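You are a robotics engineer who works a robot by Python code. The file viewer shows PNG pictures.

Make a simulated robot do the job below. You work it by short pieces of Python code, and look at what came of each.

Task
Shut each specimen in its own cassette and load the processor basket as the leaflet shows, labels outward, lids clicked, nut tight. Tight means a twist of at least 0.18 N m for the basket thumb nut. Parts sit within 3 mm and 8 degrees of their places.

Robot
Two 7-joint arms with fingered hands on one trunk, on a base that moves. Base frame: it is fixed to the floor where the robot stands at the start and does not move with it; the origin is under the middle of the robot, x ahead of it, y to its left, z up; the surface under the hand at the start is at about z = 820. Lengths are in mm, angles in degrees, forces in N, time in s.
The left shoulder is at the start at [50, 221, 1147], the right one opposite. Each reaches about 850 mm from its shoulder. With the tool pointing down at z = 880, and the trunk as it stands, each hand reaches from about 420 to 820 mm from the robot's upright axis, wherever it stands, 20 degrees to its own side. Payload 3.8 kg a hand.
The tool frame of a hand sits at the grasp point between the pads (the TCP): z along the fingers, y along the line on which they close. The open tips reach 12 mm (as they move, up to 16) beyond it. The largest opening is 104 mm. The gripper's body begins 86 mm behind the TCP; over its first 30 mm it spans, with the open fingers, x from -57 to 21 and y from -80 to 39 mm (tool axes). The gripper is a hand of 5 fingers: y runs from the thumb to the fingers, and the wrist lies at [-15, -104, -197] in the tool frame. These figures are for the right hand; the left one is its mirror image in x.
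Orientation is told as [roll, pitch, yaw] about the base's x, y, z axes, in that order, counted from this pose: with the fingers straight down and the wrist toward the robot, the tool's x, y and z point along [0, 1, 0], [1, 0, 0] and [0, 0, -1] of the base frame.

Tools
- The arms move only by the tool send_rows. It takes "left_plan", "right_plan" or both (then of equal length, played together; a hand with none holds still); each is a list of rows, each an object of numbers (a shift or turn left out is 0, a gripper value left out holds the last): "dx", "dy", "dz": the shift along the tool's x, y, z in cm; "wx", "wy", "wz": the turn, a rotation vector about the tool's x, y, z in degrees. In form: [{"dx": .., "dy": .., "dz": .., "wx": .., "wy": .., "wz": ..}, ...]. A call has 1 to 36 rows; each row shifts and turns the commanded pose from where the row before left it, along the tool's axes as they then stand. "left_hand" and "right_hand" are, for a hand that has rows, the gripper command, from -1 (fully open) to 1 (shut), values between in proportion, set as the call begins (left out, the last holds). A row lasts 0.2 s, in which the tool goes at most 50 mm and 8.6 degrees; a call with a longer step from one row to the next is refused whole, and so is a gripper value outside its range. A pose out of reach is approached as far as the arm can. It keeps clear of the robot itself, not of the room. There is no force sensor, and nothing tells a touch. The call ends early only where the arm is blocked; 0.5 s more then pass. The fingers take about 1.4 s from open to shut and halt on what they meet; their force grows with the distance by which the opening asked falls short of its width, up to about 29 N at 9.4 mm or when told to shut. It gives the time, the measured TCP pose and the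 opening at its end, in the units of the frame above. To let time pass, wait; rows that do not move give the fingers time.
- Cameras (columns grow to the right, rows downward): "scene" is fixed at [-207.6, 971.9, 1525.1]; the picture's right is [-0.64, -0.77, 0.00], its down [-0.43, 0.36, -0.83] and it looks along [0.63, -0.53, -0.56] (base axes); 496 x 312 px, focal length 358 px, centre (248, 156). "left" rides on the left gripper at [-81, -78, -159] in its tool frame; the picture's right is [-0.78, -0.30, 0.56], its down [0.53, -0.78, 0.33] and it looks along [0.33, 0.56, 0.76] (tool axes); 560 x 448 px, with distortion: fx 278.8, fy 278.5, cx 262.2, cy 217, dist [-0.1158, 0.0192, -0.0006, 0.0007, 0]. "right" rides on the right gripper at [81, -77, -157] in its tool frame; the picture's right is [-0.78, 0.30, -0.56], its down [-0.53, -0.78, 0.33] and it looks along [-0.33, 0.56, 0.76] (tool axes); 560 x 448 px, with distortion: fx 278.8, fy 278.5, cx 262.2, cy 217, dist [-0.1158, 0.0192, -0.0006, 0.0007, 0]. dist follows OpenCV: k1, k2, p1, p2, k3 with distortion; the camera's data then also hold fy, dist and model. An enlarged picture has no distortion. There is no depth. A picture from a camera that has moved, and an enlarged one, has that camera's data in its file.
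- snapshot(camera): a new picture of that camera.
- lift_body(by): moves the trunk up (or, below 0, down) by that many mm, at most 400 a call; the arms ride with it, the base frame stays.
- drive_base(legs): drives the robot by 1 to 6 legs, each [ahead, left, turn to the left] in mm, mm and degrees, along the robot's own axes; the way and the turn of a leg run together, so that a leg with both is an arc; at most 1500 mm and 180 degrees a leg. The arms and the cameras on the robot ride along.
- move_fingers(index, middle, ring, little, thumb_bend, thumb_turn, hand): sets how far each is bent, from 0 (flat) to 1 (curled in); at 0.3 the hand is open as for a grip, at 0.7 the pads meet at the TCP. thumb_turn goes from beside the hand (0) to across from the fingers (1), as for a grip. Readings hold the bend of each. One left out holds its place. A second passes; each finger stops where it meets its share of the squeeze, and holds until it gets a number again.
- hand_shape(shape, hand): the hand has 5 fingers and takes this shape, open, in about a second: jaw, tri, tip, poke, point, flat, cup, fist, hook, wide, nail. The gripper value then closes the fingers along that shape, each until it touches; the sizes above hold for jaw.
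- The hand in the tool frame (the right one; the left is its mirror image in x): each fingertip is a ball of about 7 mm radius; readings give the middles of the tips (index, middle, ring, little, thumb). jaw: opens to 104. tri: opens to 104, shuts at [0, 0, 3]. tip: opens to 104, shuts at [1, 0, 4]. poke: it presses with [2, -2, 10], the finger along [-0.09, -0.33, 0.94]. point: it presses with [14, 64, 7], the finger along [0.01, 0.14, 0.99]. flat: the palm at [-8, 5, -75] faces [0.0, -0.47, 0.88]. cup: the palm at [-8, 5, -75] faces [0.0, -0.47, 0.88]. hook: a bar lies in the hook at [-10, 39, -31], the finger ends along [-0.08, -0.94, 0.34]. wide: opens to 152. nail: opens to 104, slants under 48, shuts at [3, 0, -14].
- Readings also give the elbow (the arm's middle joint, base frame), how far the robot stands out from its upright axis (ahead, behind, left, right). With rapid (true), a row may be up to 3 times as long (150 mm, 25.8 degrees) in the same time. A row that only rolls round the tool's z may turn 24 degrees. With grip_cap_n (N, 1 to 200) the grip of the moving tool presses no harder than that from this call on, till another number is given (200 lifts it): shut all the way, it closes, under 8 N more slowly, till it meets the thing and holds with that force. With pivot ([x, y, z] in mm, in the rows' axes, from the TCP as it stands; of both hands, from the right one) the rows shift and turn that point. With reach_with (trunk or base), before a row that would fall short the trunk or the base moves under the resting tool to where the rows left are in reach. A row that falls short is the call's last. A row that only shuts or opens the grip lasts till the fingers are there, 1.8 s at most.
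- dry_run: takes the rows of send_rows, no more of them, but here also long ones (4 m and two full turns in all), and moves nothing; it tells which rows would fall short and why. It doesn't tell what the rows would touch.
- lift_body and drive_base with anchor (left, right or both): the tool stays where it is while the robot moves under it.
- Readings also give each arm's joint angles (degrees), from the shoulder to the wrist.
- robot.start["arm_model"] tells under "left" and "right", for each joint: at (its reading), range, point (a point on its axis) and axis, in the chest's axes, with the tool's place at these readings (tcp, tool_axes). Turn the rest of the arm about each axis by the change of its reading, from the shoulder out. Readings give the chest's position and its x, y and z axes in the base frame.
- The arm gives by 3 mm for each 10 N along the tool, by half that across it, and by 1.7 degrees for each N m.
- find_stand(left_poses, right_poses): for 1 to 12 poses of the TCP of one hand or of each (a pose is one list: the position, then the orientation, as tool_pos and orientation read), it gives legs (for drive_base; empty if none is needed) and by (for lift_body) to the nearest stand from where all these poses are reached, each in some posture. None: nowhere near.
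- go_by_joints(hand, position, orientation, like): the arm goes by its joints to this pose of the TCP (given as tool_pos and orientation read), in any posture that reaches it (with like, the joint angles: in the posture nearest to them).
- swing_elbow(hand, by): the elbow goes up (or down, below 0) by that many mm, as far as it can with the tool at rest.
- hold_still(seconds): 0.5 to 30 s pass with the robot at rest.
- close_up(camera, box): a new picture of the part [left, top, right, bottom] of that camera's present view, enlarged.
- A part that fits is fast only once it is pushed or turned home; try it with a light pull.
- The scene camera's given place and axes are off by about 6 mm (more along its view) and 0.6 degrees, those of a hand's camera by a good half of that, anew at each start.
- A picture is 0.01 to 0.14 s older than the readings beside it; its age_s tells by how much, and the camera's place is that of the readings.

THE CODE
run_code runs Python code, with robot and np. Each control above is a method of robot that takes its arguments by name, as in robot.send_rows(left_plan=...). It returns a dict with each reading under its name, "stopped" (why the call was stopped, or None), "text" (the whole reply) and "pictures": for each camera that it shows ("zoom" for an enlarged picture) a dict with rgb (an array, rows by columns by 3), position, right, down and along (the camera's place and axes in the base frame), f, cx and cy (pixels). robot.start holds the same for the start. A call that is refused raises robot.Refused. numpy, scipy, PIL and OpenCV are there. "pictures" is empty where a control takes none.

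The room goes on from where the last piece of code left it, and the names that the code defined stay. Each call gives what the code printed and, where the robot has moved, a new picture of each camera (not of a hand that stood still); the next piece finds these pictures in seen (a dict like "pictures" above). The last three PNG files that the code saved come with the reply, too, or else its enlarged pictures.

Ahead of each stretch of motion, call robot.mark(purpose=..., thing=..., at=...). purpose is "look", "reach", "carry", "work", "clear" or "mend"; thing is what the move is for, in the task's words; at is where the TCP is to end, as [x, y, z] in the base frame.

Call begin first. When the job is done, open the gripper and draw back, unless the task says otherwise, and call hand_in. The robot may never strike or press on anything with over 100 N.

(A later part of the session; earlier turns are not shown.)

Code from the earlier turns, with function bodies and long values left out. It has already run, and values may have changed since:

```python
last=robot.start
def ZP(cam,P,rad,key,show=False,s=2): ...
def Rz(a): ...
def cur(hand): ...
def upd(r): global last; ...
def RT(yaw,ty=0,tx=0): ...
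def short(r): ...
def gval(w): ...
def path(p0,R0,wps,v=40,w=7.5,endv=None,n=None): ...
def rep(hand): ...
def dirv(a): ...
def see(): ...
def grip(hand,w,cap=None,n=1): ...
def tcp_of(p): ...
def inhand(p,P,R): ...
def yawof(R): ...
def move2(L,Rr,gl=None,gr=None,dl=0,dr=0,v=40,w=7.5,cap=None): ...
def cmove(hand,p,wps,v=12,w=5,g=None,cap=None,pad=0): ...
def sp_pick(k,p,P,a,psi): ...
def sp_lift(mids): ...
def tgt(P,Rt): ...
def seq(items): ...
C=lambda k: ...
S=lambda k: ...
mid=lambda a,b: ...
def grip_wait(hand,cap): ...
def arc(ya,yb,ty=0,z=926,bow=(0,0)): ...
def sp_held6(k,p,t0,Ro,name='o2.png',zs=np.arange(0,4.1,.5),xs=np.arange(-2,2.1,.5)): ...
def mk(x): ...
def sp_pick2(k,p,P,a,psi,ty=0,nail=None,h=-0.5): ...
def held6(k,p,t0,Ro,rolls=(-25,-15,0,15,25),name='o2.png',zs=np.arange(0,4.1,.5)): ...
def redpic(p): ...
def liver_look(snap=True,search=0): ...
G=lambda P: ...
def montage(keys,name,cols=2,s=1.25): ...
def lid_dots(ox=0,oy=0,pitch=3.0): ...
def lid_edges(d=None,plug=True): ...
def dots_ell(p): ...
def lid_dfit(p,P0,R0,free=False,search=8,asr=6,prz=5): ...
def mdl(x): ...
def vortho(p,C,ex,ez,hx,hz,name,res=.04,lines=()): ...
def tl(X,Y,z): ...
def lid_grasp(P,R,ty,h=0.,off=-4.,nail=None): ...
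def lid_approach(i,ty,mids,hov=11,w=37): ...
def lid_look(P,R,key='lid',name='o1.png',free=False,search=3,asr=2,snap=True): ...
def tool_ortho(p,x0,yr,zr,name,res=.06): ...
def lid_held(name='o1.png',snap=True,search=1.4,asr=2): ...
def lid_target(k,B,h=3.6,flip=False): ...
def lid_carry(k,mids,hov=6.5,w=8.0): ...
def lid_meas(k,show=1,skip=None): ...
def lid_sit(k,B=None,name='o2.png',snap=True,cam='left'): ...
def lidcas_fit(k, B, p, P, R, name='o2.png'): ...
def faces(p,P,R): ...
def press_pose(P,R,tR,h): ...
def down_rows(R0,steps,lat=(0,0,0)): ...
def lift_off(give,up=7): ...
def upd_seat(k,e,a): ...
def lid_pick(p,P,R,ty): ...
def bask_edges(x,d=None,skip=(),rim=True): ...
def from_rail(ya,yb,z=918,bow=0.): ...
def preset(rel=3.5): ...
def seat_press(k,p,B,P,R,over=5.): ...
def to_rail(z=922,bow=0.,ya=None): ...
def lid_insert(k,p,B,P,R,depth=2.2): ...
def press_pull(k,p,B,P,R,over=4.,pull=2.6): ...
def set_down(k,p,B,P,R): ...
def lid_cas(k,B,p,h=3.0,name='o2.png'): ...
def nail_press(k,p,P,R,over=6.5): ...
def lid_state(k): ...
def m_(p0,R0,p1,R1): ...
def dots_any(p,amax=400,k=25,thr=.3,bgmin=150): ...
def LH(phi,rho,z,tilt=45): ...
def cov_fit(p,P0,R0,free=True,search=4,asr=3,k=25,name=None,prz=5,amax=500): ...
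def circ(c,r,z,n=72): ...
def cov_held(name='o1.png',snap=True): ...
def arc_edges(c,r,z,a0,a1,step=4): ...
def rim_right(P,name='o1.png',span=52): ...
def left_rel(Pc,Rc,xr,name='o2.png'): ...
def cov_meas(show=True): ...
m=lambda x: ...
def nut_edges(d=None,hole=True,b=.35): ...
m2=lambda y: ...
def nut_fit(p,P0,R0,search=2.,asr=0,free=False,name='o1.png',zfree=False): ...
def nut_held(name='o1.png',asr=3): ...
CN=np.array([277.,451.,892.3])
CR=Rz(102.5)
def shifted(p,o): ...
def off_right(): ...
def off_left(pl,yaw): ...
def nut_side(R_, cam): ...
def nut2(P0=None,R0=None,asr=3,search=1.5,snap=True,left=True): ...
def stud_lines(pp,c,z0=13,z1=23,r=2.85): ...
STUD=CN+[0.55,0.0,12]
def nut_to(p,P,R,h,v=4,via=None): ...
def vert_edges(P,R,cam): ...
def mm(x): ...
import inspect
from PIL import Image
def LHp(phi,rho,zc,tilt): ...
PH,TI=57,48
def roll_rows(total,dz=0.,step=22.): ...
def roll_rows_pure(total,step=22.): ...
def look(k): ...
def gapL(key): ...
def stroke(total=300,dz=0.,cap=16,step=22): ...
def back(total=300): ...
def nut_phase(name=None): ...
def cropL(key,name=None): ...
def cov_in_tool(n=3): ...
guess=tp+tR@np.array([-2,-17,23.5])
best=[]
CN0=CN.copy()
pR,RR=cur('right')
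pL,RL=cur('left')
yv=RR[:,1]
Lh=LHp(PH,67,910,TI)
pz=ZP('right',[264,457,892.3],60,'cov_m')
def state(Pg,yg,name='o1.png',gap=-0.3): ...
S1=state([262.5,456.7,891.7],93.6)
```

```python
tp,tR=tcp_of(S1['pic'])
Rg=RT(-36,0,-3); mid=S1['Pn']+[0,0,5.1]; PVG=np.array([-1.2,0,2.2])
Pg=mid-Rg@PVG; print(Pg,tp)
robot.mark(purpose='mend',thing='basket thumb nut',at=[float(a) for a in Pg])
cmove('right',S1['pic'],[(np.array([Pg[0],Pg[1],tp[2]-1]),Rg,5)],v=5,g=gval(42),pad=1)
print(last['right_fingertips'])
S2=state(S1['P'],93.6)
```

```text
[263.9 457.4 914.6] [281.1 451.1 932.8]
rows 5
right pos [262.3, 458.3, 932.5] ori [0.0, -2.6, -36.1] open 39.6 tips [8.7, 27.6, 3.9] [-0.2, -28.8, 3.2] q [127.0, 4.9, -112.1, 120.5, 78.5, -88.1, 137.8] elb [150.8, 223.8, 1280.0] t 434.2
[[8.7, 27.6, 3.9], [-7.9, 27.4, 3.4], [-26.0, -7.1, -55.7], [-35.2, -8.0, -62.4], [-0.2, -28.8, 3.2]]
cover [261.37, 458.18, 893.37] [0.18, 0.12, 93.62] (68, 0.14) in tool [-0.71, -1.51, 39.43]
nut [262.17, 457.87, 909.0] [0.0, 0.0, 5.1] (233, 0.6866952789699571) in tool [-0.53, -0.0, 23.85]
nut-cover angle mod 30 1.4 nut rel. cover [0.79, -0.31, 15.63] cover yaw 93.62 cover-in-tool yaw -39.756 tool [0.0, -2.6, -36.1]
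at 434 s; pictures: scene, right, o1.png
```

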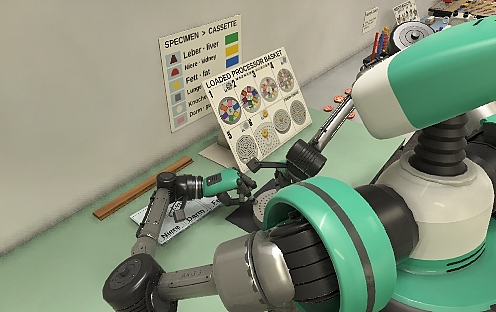

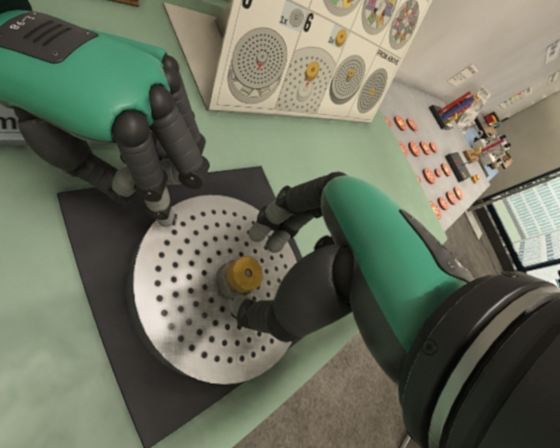

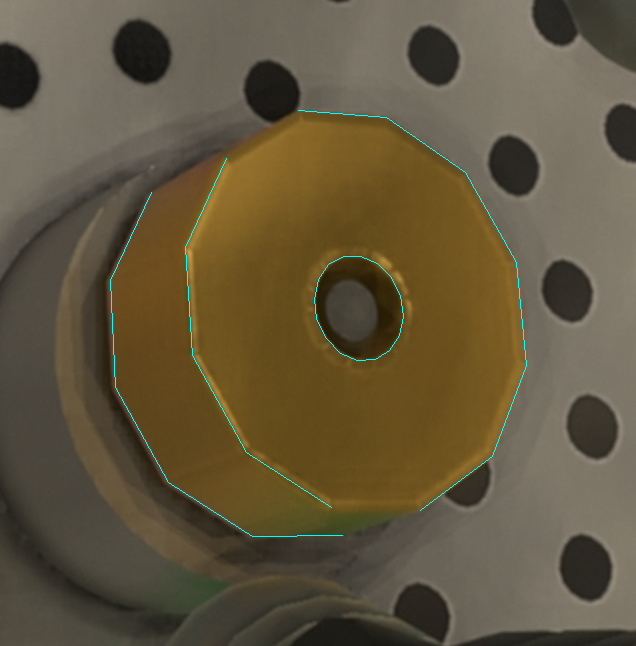

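```python
mid=S2['Pn']+[0,0,5.1]; Pg=mid-Rg@PVG
cmove('right',S2['pic'],[(Pg,Rg,7)],v=7)
S3=state(S2['P'],93.6)
upd(robot.snapshot(camera='left')); Image.fromarray(ZP('left',S2['P']+[0,0,22],35,'Lm')['rgb']).resize((1120,896),Image.LANCZOS).save('l1.png')
```

```text
rows 4
right pos [264.0, 459.1, 914.9] ori [0.0, -2.9, -36.1] open 39.6 tips [8.7, 27.6, 3.9] [-0.2, -28.8, 3.2] q [125.3, 3.4, -114.0, 119.8, 76.3, -87.6, 139.3] elb [155.9, 228.2, 1273.8] t 435.5
cover [263.24, 456.85, 892.15] [-0.01, 0.11, 93.59] (59, 0.13) in tool [-2.3, -2.05, 22.43]
nut [263.98, 456.51, 907.78] [0.0, 0.0, 5.0] (233, 0.6738197424892703) in tool [-2.15, -0.41, 6.86]
nut-cover angle mod 30 1.4 nut rel. cover [0.74, -0.34, 15.63] cover yaw 93.59 cover-in-tool yaw -39.752 tool [0.0, -2.9, -36.1]
at 435 s; pictures: scene, right, o1.png, l1.png
```

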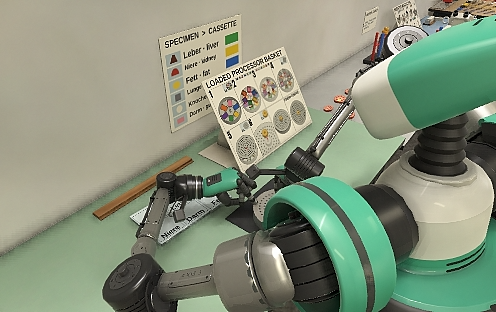

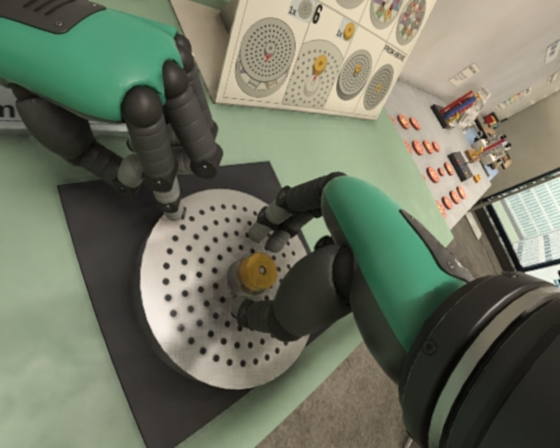

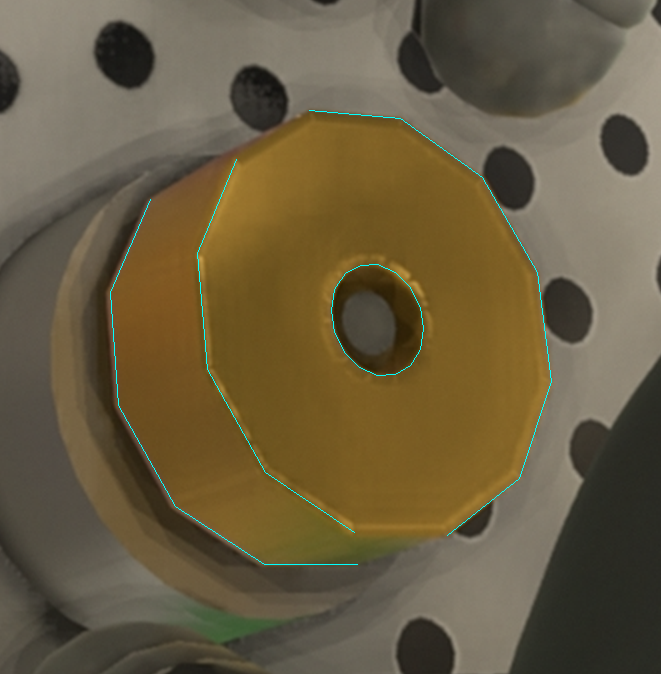

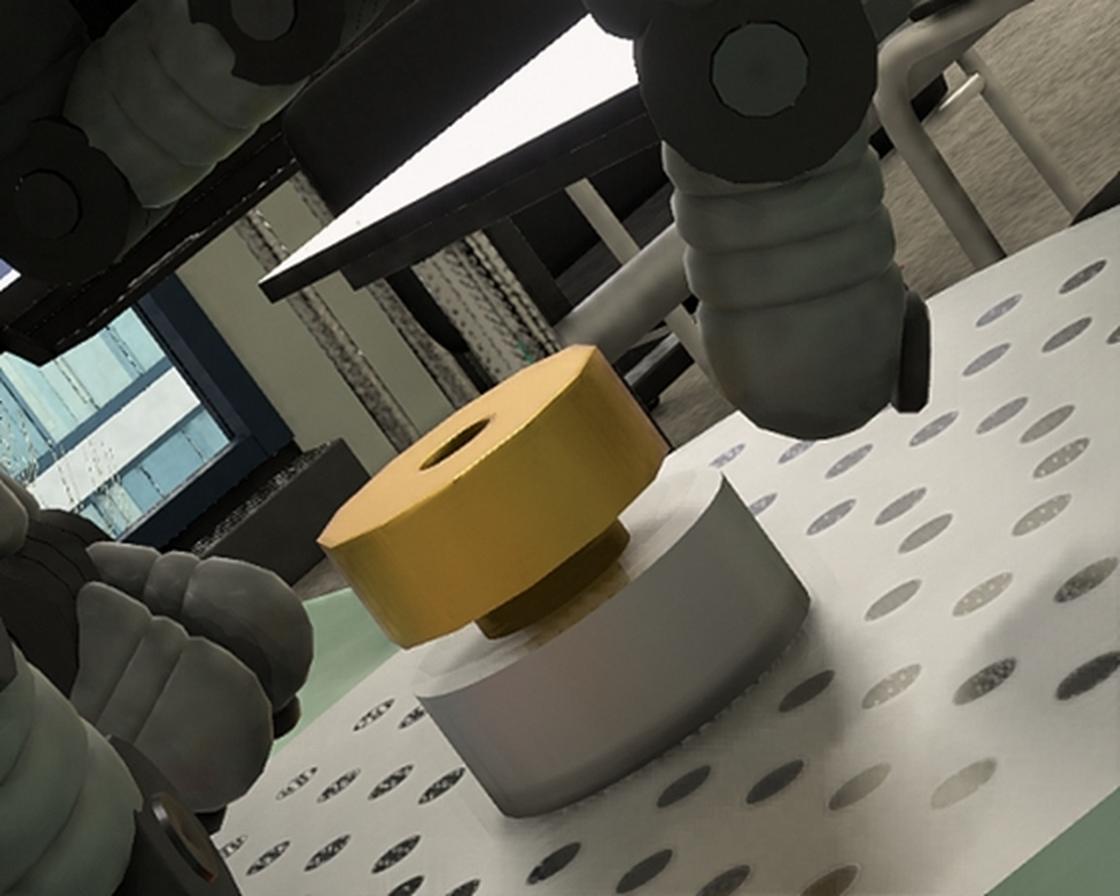

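```python
tp,tR=tcp_of(S3['pic']); mid=S3['Pn']+[0,0,5.1]; dlt=np.array([14.0,-5.0,0]); Q=Rz(10)
Pt=mid+dlt+Q@(tp-mid); Rt=Q@tR
robot.mark(purpose='mend',thing='processor basket (slide back to its place)',at=[float(a) for a in Pt])
rows=[dict(dx=0.)]+path(tp,tR,[(Pt,Rt)],3.5,3)[0]; print(len(rows))
r=upd(robot.send_rows(right_plan=rows,right_hand=1.0,grip_cap_n=22)); rep('right'); print(last['right_fingertips'])
S4=state(S3['P']+dlt,102)
upd(robot.snapshot(camera='left')); Image.fromarray(ZP('left',CN0+[0,0,22],35,'Lm')['rgb']).resize((1120,896),Image.LANCZOS).save('l1.png')
```

```text
7
right pos [276.0, 455.1, 915.5] ori [0.2, -2.9, -25.9] open 10.3 tips [9.1, 5.9, 1.2] [2.0, -16.0, 3.0] q [126.1, 7.7, -115.8, 122.6, 69.9, -81.5, 131.0] elb [150.8, 205.9, 1275.0] t 438.2
[[9.1, 5.9, 1.2], [-9.3, 12.3, 1.8], [-25.4, -6.2, -66.6], [-37.1, -5.1, -71.5], [2.0, -16.0, 3.0]]
cover [270.98, 452.59, 891.28] [-0.01, 0.11, 95.43] (61, 0.14) in tool [-3.95, -4.57, 22.38]
nut [271.73, 452.37, 906.91] [0.0, 0.0, -20.1] (172, 0.47674418604651164) in tool [-3.78, -2.98, 6.82]
nut-cover angle mod 30 4.5 nut rel. cover [0.75, -0.22, 15.63] cover yaw 95.43 cover-in-tool yaw -31.424 tool [0.2, -2.9, -25.9]
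at 438 s; pictures: scene, right, o1.png, l1.png
```

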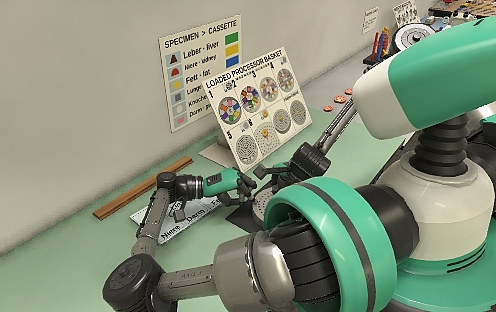

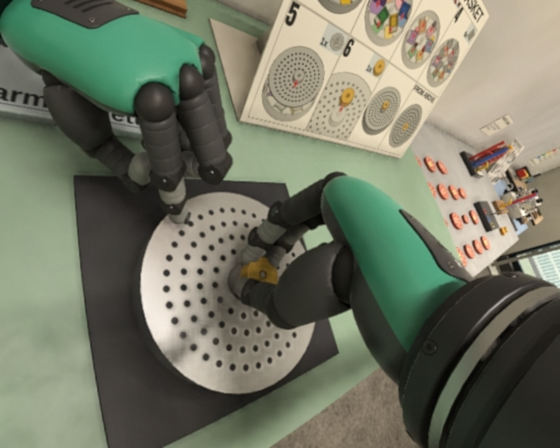

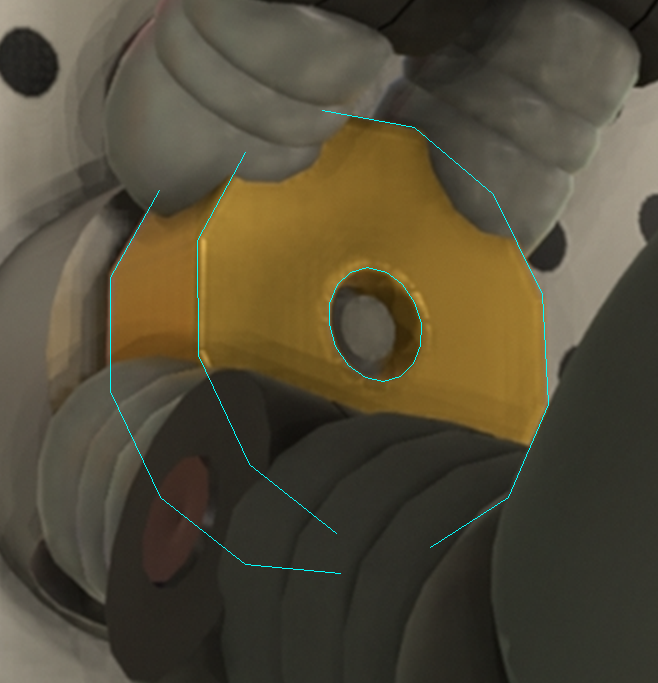

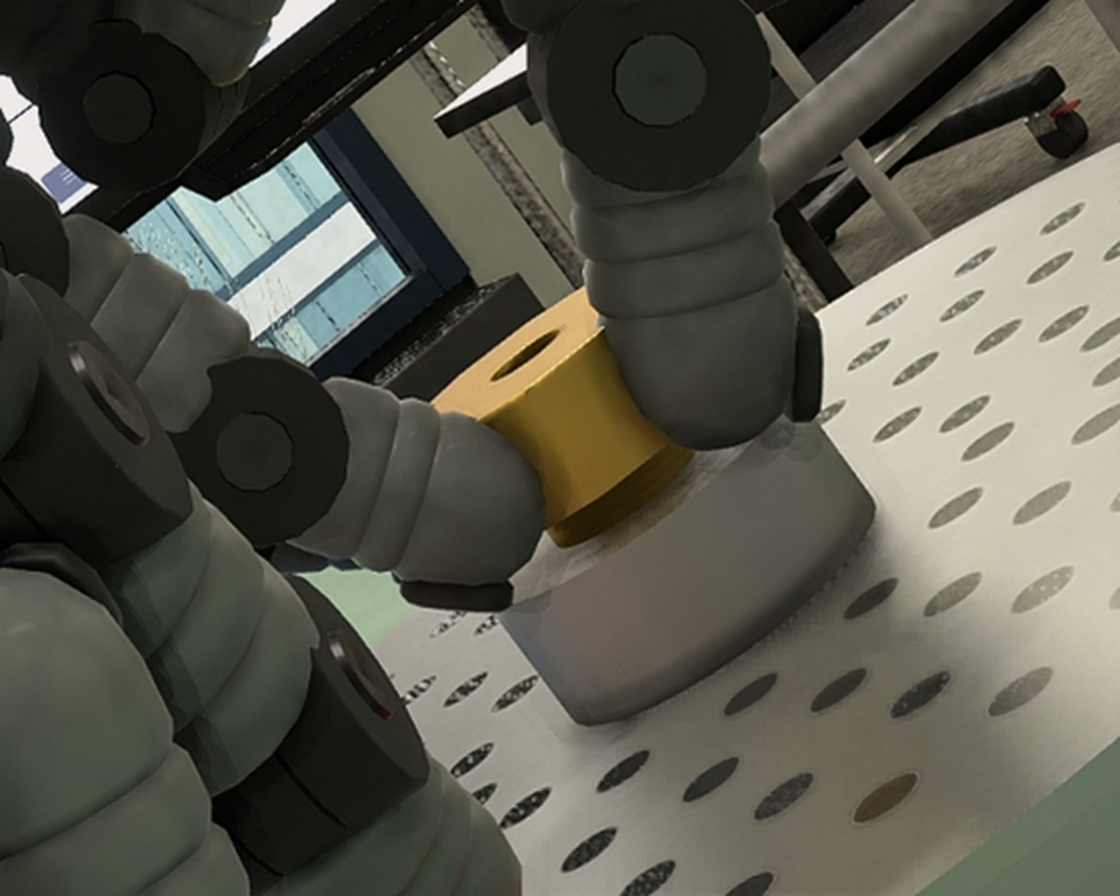

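```python
grip('right',38)
S5=state(S4['P'],95.4)
print('spring',S5['ct']-S4['ct'], S5['t']-S4['t'])
```

```text
right pos [278.6, 453.0, 916.4] ori [0.4, -3.3, -25.9] open 39.3 tips [9.6, 26.2, 3.0] [-0.1, -27.2, 3.5] q [126.2, 7.7, -115.9, 122.6, 69.5, -81.5, 131.0] elb [149.5, 206.4, 1273.7] t 439.8
cover [271.28, 451.54, 892.66] [0.01, 0.15, 95.45] (65, 0.15) in tool [-4.73, -7.33, 22.87]
nut [271.96, 451.22, 908.29] [0.0, 0.0, 8.0] (233, 0.6266094420600858) in tool [-4.66, -5.62, 7.31]
nut-cover angle mod 30 2.5 nut rel. cover [0.68, -0.32, 15.63] cover yaw 95.45 cover-in-tool yaw -31.377 tool [0.4, -3.3, -25.9]
spring 0.04733097774847295 [-0.8 -2.8  0.5]
at 440 s; pictures: scene, right, o1.png
```

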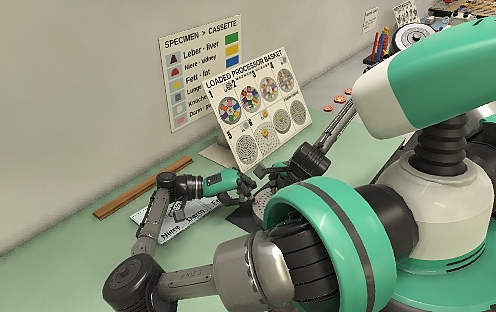

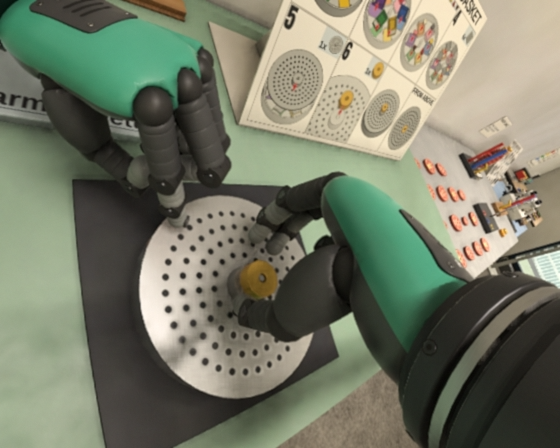

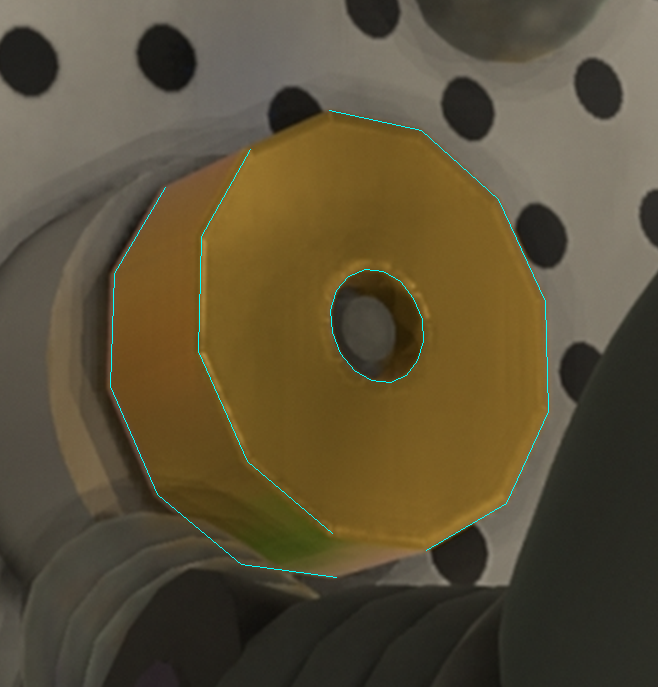

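```python
CN=np.array([271.4,450.7,892.3]); STUD=CN+[0.6,-0.1,12]
S5=state(S5['P'],95.4,name=None)
tp,tR=tcp_of(S5['pic']); mid=S5['Pn']+[0,0,5.1]
Rg=RT(-22,0,-3); PVG=np.array([-0.8,0,2.0]); Pg=mid-Rg@PVG
robot.mark(purpose='work',thing='basket thumb nut',at=[float(a) for a in Pg])
rr=path(tp,tR,[(Pg,Rg)],3,3)[0]
a=LHp(PH,69,904,TI); b=LHp(PH,69,894.0,TI)
rl=path(*cur('left'),[(a[0],a[1],5),(b[0],b[1],3.5)],5,5)[0]
n=max(len(rr),len(rl)); rr+=[dict(dx=0.)]*(n-len(rr)); rl+=[dict(dx=0.)]*(n-len(rl))
d=robot.dry_run(left_plan=rl,right_plan=rr); print(short(d),n)
if 'every row is in reach' in d['text']:
    r=upd(robot.send_rows(left_plan=rl,right_plan=rr)); rep('left'); rep('right'); print(b[0])
S6=state(S5['P'],95.4)
upd(robot.snapshot(camera='left')); Image.fromarray(ZP('left',CN+[0,0,22],35,'Lm6')['rgb']).resize((1120,896),Image.LANCZOS).save('l1.png')
```

```text
cover [271.27, 451.53, 892.66] [0.01, 0.14, 95.46] (66, 0.16) in tool [-4.74, -7.34, 22.86]
nut [271.95, 451.23, 908.29] [0.0, 0.0, 8.2] (233, 0.6394849785407726) in tool [-4.66, -5.64, 7.31]
nut-cover angle mod 30 2.8 nut rel. cover [0.68, -0.31, 15.63] cover yaw 95.46 cover-in-tool yaw -31.377 tool [0.4, -3.3, -25.9]
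every row is in reach 5
left pos [314.8, 512.6, 897.4] ori [-0.5, -48.2, -123.1] open 0.0 tips [-2.0, 0.4, 3.1] [-6.3, -3.3, -41.0] q [52.3, 48.6, -57.2, 83.4, 148.2, -83.1, -96.5] elb [180.7, 872.0, 1005.3] t 441.3
right pos [273.1, 453.5, 915.9] ori [0.0, -2.9, -21.8] open 39.3 tips [9.6, 26.2, 3.0] [-0.1, -27.2, 3.5] q [124.1, 10.5, -114.7, 124.9, 66.3, -81.8, 127.6] elb [148.2, 193.9, 1264.3] t 441.3
[313.9 511.7 894.3]
cover [271.29, 453.07, 892.22] [0.03, 0.11, 95.42] (61, 0.13) in tool [-1.14, -1.36, 22.73]
nut [272.02, 452.8, 907.85] [0.0, 0.0, 8.4] (220, 0.5863636363636363) in tool [-1.14, 0.22, 7.16]
nut-cover angle mod 30 3.0 nut rel. cover [0.73, -0.28, 15.63] cover yaw 95.42 cover-in-tool yaw -27.333 tool [0.0, -2.9, -21.8]
at 441 s; pictures: scene, right, left, o1.png, l1.png
```

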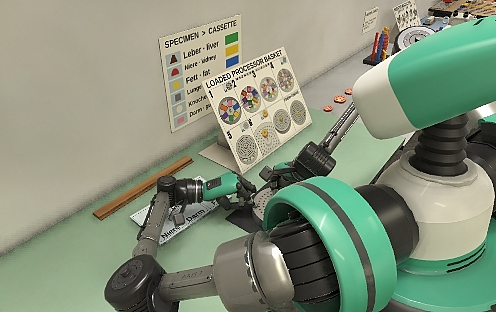

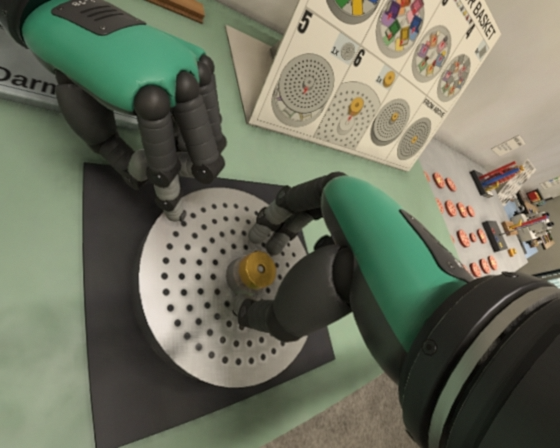

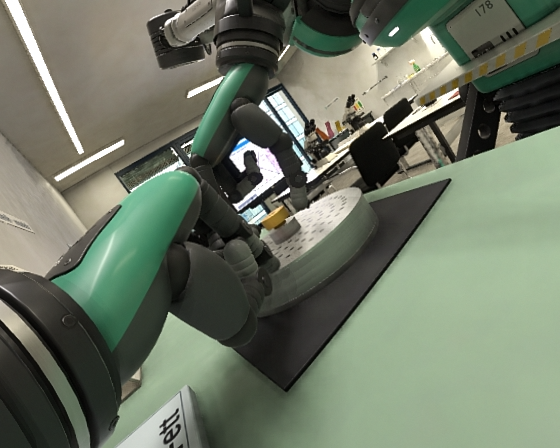

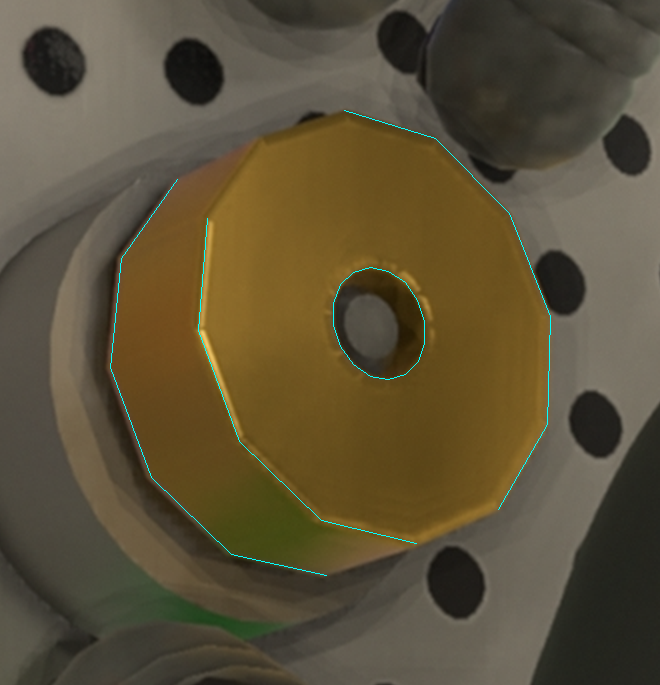

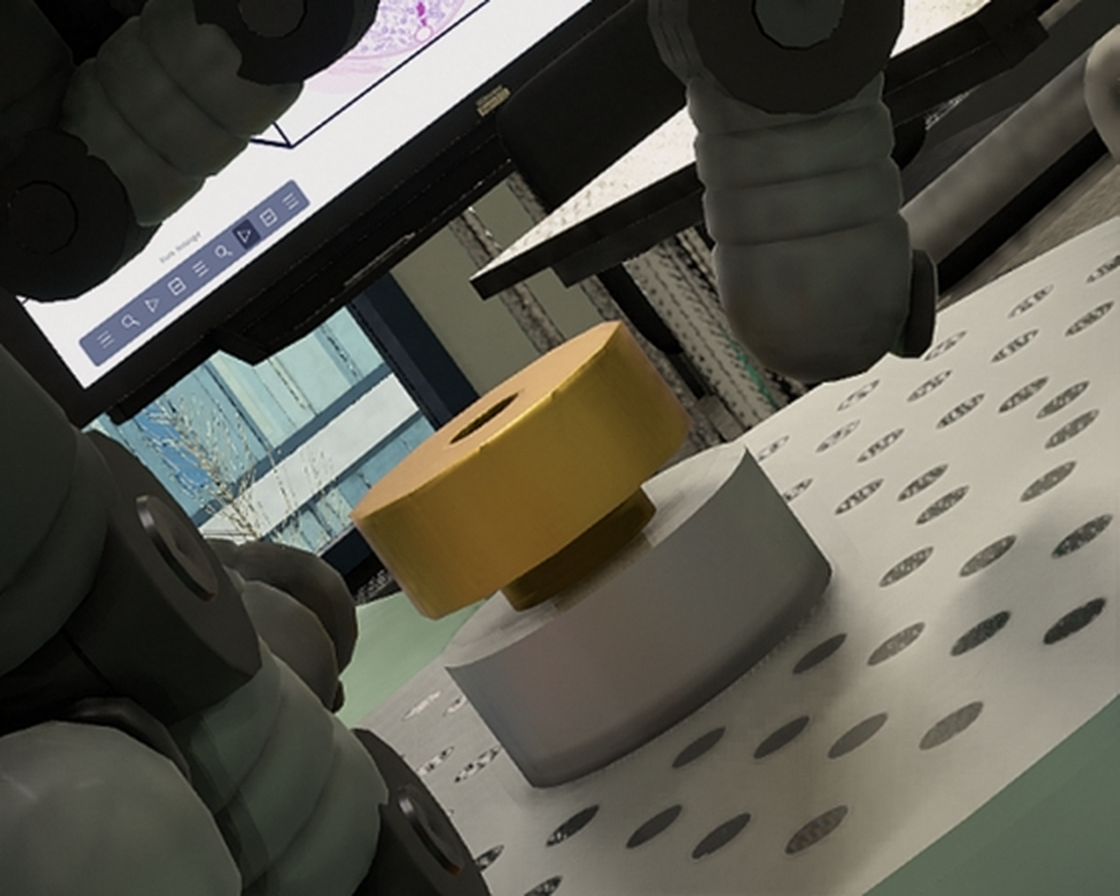

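```python
_,Rn_=cur('right'); AX=Rn_.T@np.array([0,0,-1.]); print(AX)
def twist(steps,close=None):
    rows=[dict(wx=float(AX[0]*s),wy=float(AX[1]*s),wz=float(AX[2]*s)) for s in steps]
    kw={}
    if close: rows=[dict(dx=0.)]+rows; kw=dict(right_hand=1.0,grip_cap_n=close)
    r=upd(robot.send_rows(right_plan=rows,pivot=[-1.0,0,2.0],**kw)); rep('right'); print(last['right_fingertips'])
def lookL(key):
    upd(robot.snapshot(camera='left')); Image.fromarray(ZP('left',CN+[0,0,22],35,key)['rgb']).resize((1120,896),Image.LANCZOS).save('l1.png')
robot.mark(purpose='work',thing='basket thumb nut',at=[float(a) for a in cur('right')[0]])
twist([4,8,4],close=24)
S7=state(S6['P'],95.4); print('tool turned',S6['ct']-S7['ct'],'shift',np.round(S7['tn']-S6['tn'],2))
lookL('Lm7')
```

```text
[ 0.  -0.1  1. ]
right pos [272.9, 453.9, 915.7] ori [0.1, -2.8, -37.5] open 18.4 tips [9.4, 15.1, 3.5] [-3.5, -16.0, 1.8] q [121.6, 5.8, -112.4, 118.9, 73.8, -90.6, 138.1] elb [160.8, 213.4, 1254.8] t 443.4
[[9.4, 15.1, 3.5], [-8.6, 15.6, 2.4], [-25.5, -7.3, -63.6], [-35.8, -7.4, -67.9], [-3.5, -16.0, 1.8]]
cover [270.05, 453.05, 892.37] [0.03, 0.09, 95.39] (61, 0.13) in tool [-1.35, -0.68, 22.61]
nut [270.74, 452.75, 908.0] [0.0, 0.0, -21.2] (213, 0.5352112676056338) in tool [-1.14, 0.85, 7.03]
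nut-cover angle mod 30 3.4 nut rel. cover [0.69, -0.3, 15.63] cover yaw 95.39 cover-in-tool yaw -42.931 tool [0.1, -2.8, -37.5]
tool turned 15.59818787830148 shift [-0.   0.6 -0.1]
at 443 s; pictures: scene, right, o1.png, l1.png
```

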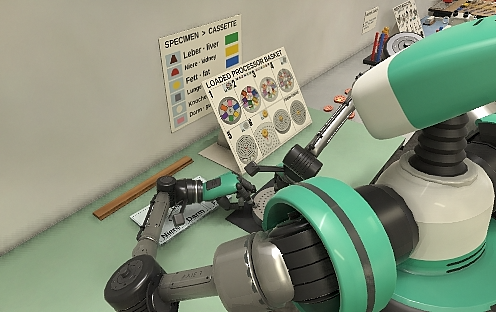

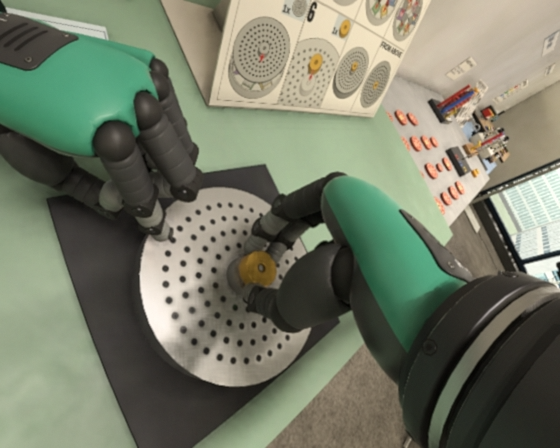

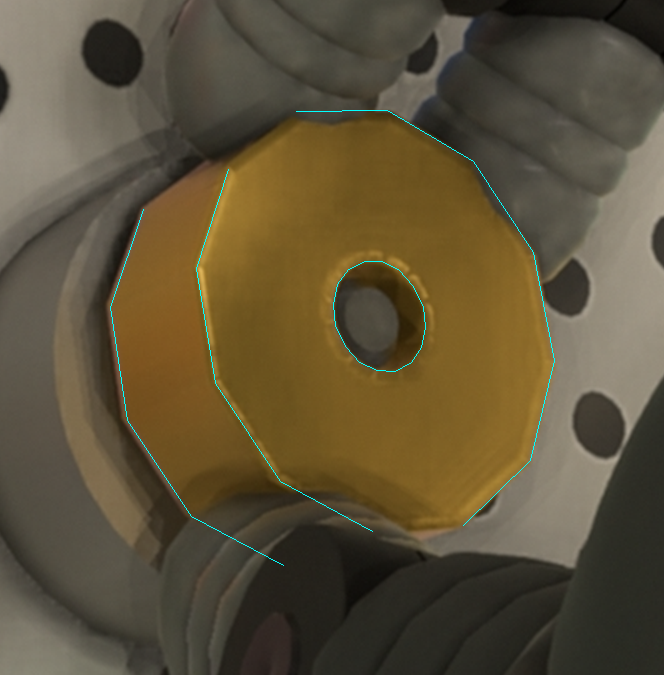

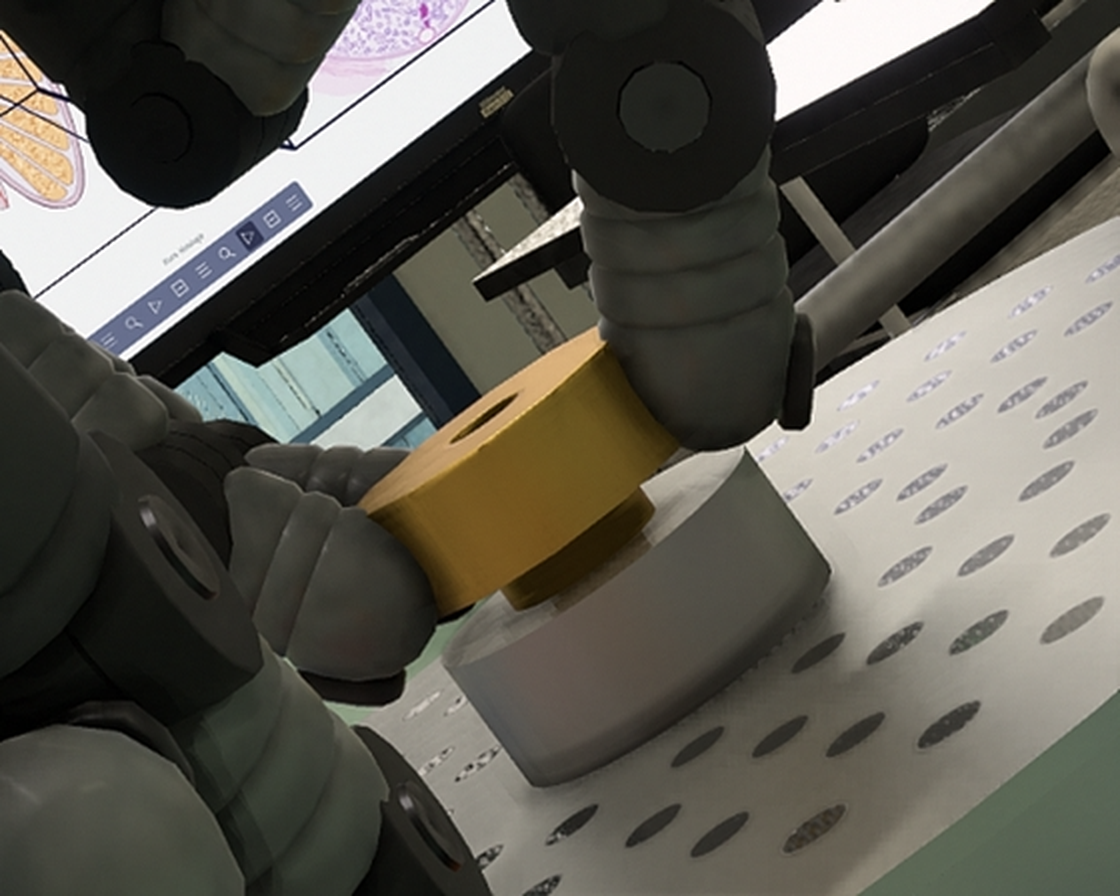

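```python
twist([4,4,4])
S8=state(S6['P'],95.4); print('tool turned',S6['ct']-S8['ct'],'shift',np.round(S8['tn']-S6['tn'],2))
lookL('Lm8')
```

```text
right pos [271.6, 453.0, 914.8] ori [0.2, -2.9, -49.2] open 16.3 tips [9.5, 13.8, 3.1] [1.0, -15.9, 3.3] q [121.1, 2.2, -111.5, 113.5, 80.7, -95.4, 145.5] elb [166.8, 231.9, 1248.3] t 444.5
[[9.5, 13.8, 3.1], [-8.7, 16.9, 4.1], [-24.6, -4.4, -65.7], [-37.3, -5.2, -71.1], [1.0, -15.9, 3.3]]
cover [270.64, 452.17, 892.67] [0.16, 0.0, 95.4] (63, 0.12) in tool [-2.54, -0.83, 22.9]
nut [271.44, 451.85, 908.3] [0.0, 0.0, 8.1] (202, 0.594059405940594) in tool [-2.14, 0.72, 7.33]
nut-cover angle mod 30 2.7 nut rel. cover [0.8, -0.32, 15.63] cover yaw 95.4 cover-in-tool yaw -54.673 tool [0.2, -2.9, -49.2]
tool turned 27.34062089686268 shift [-1.   0.5  0.2]
at 444 s; pictures: scene, right, o1.png, l1.png
```

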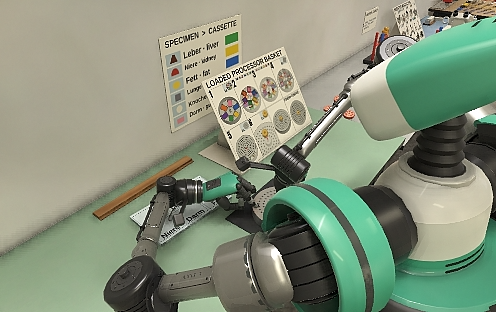

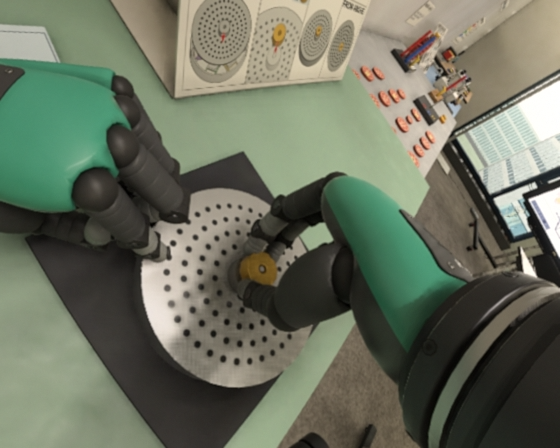

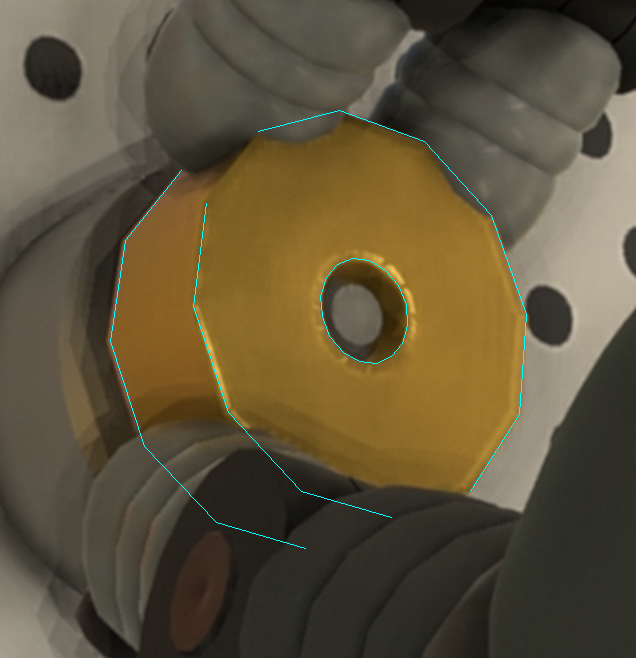

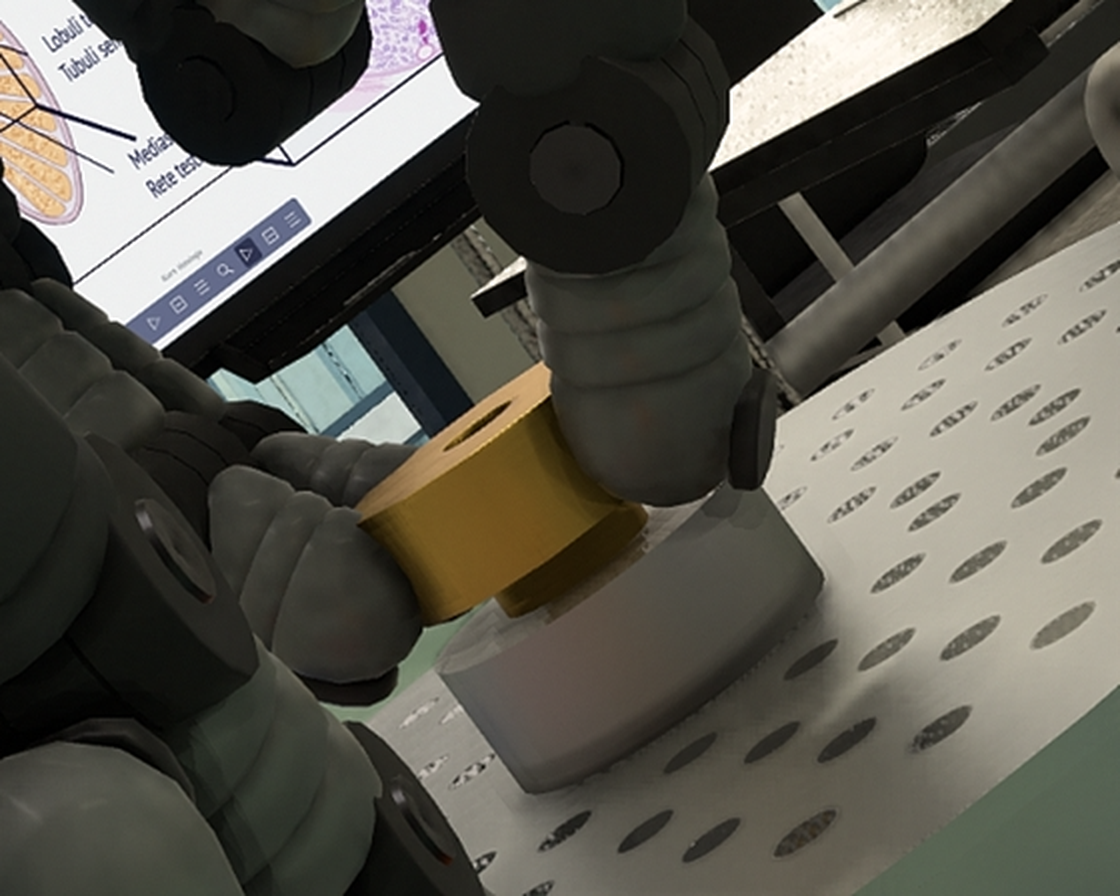

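```python
twist([3.5,3.5])
S9=state(S6['P'],95.4); print('tool turned',S6['ct']-S9['ct'],'shift',np.round(S9['tn']-S6['tn'],2))
lookL('Lm9')
```

```text
right pos [273.4, 453.6, 915.9] ori [-0.3, -2.8, -56.3] open 16.5 tips [8.7, 11.0, 2.6] [2.2, -15.9, 3.0] q [119.8, 0.5, -110.9, 109.8, 84.2, -98.5, 149.4] elb [167.5, 241.2, 1243.3] t 445.4
[[8.7, 11.0, 2.6], [-8.7, 16.6, 3.6], [-24.6, -4.4, -65.7], [-37.3, -5.2, -71.1], [2.2, -15.9, 3.0]]
cover [271.3, 451.79, 892.29] [0.13, 0.01, 94.75] (60, 0.11) in tool [-4.12, -0.83, 22.95]
nut [271.98, 451.33, 907.92] [0.0, 0.0, -19.6] (198, 0.4696969696969697) in tool [-3.91, 0.73, 7.38]
nut-cover angle mod 30 5.7 nut rel. cover [0.68, -0.46, 15.63] cover yaw 94.75 cover-in-tool yaw -61.11 tool [-0.3, -2.8, -56.3]
tool turned 33.777356317954535 shift [-2.8  0.5  0.2]
at 445 s; pictures: scene, right, o1.png, l1.png
```

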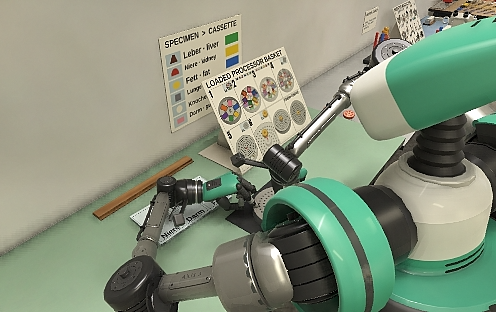

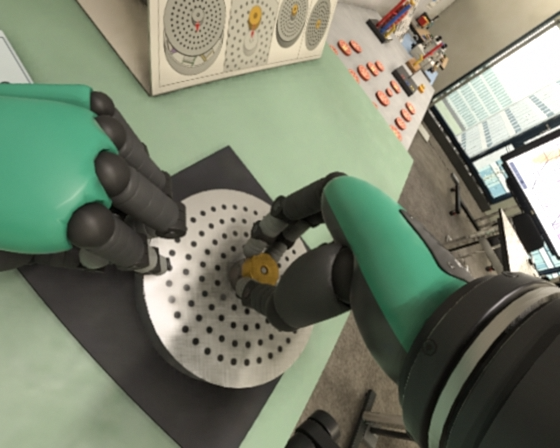

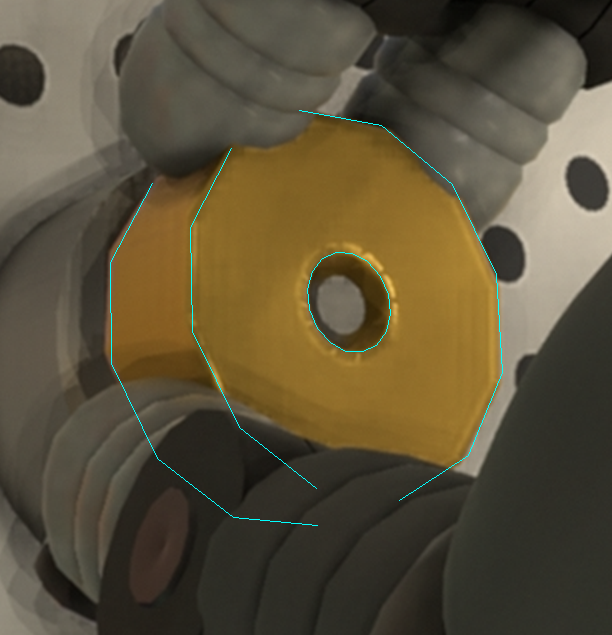

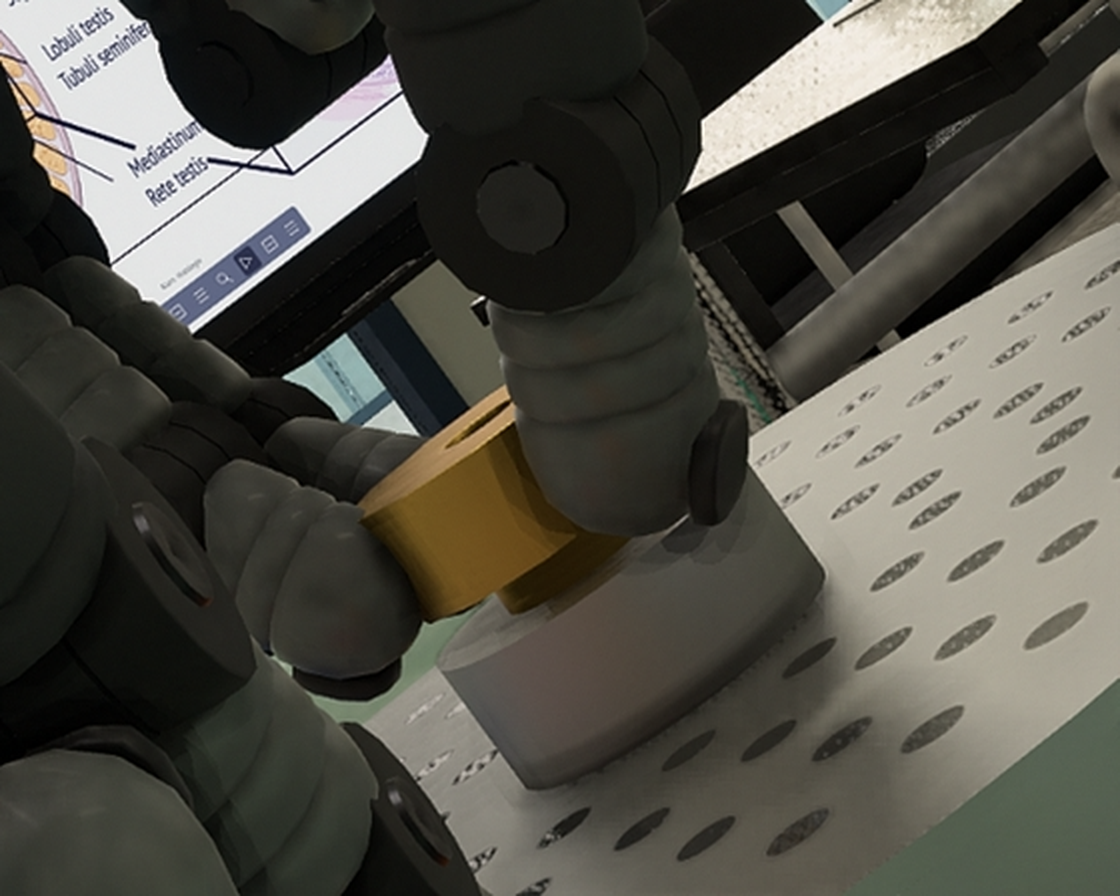

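```python
grip('right',38)
S10=state(S6['P'],95.2); print('spring-back deg',S9['ct']-S10['ct'],'-> N m',(S9['ct']-S10['ct'])/1.7,'shift',np.round(S10['t']-S9['t'],2),'total tool turn',S6['ct']-S10['ct'])
lookL('Lm10')
```

```text
right pos [272.6, 450.9, 915.0] ori [-0.2, -2.7, -56.7] open 36.9 tips [8.0, 25.8, 4.0] [0.7, -27.2, 3.2] q [119.7, 0.6, -110.9, 109.9, 84.4, -98.7, 149.9] elb [171.6, 239.8, 1243.3] t 447.1
cover [270.35, 451.65, 892.44] [0.14, 0.01, 94.74] (57, 0.12) in tool [-1.8, -1.57, 22.69]
nut [271.01, 451.37, 908.07] [0.0, 0.0, 7.5] (233, 0.6094420600858369) in tool [-1.5, -0.18, 7.11]
nut-cover angle mod 30 2.7 nut rel. cover [0.66, -0.27, 15.63] cover yaw 94.74 cover-in-tool yaw -61.589 tool [-0.2, -2.7, -56.7]
spring-back deg 0.4792660203007628 -> N m 0.2819211884122134 shift [ 2.3 -0.7 -0.3] total tool turn 34.2566223382553
at 447 s; pictures: scene, right, o1.png, l1.png
```

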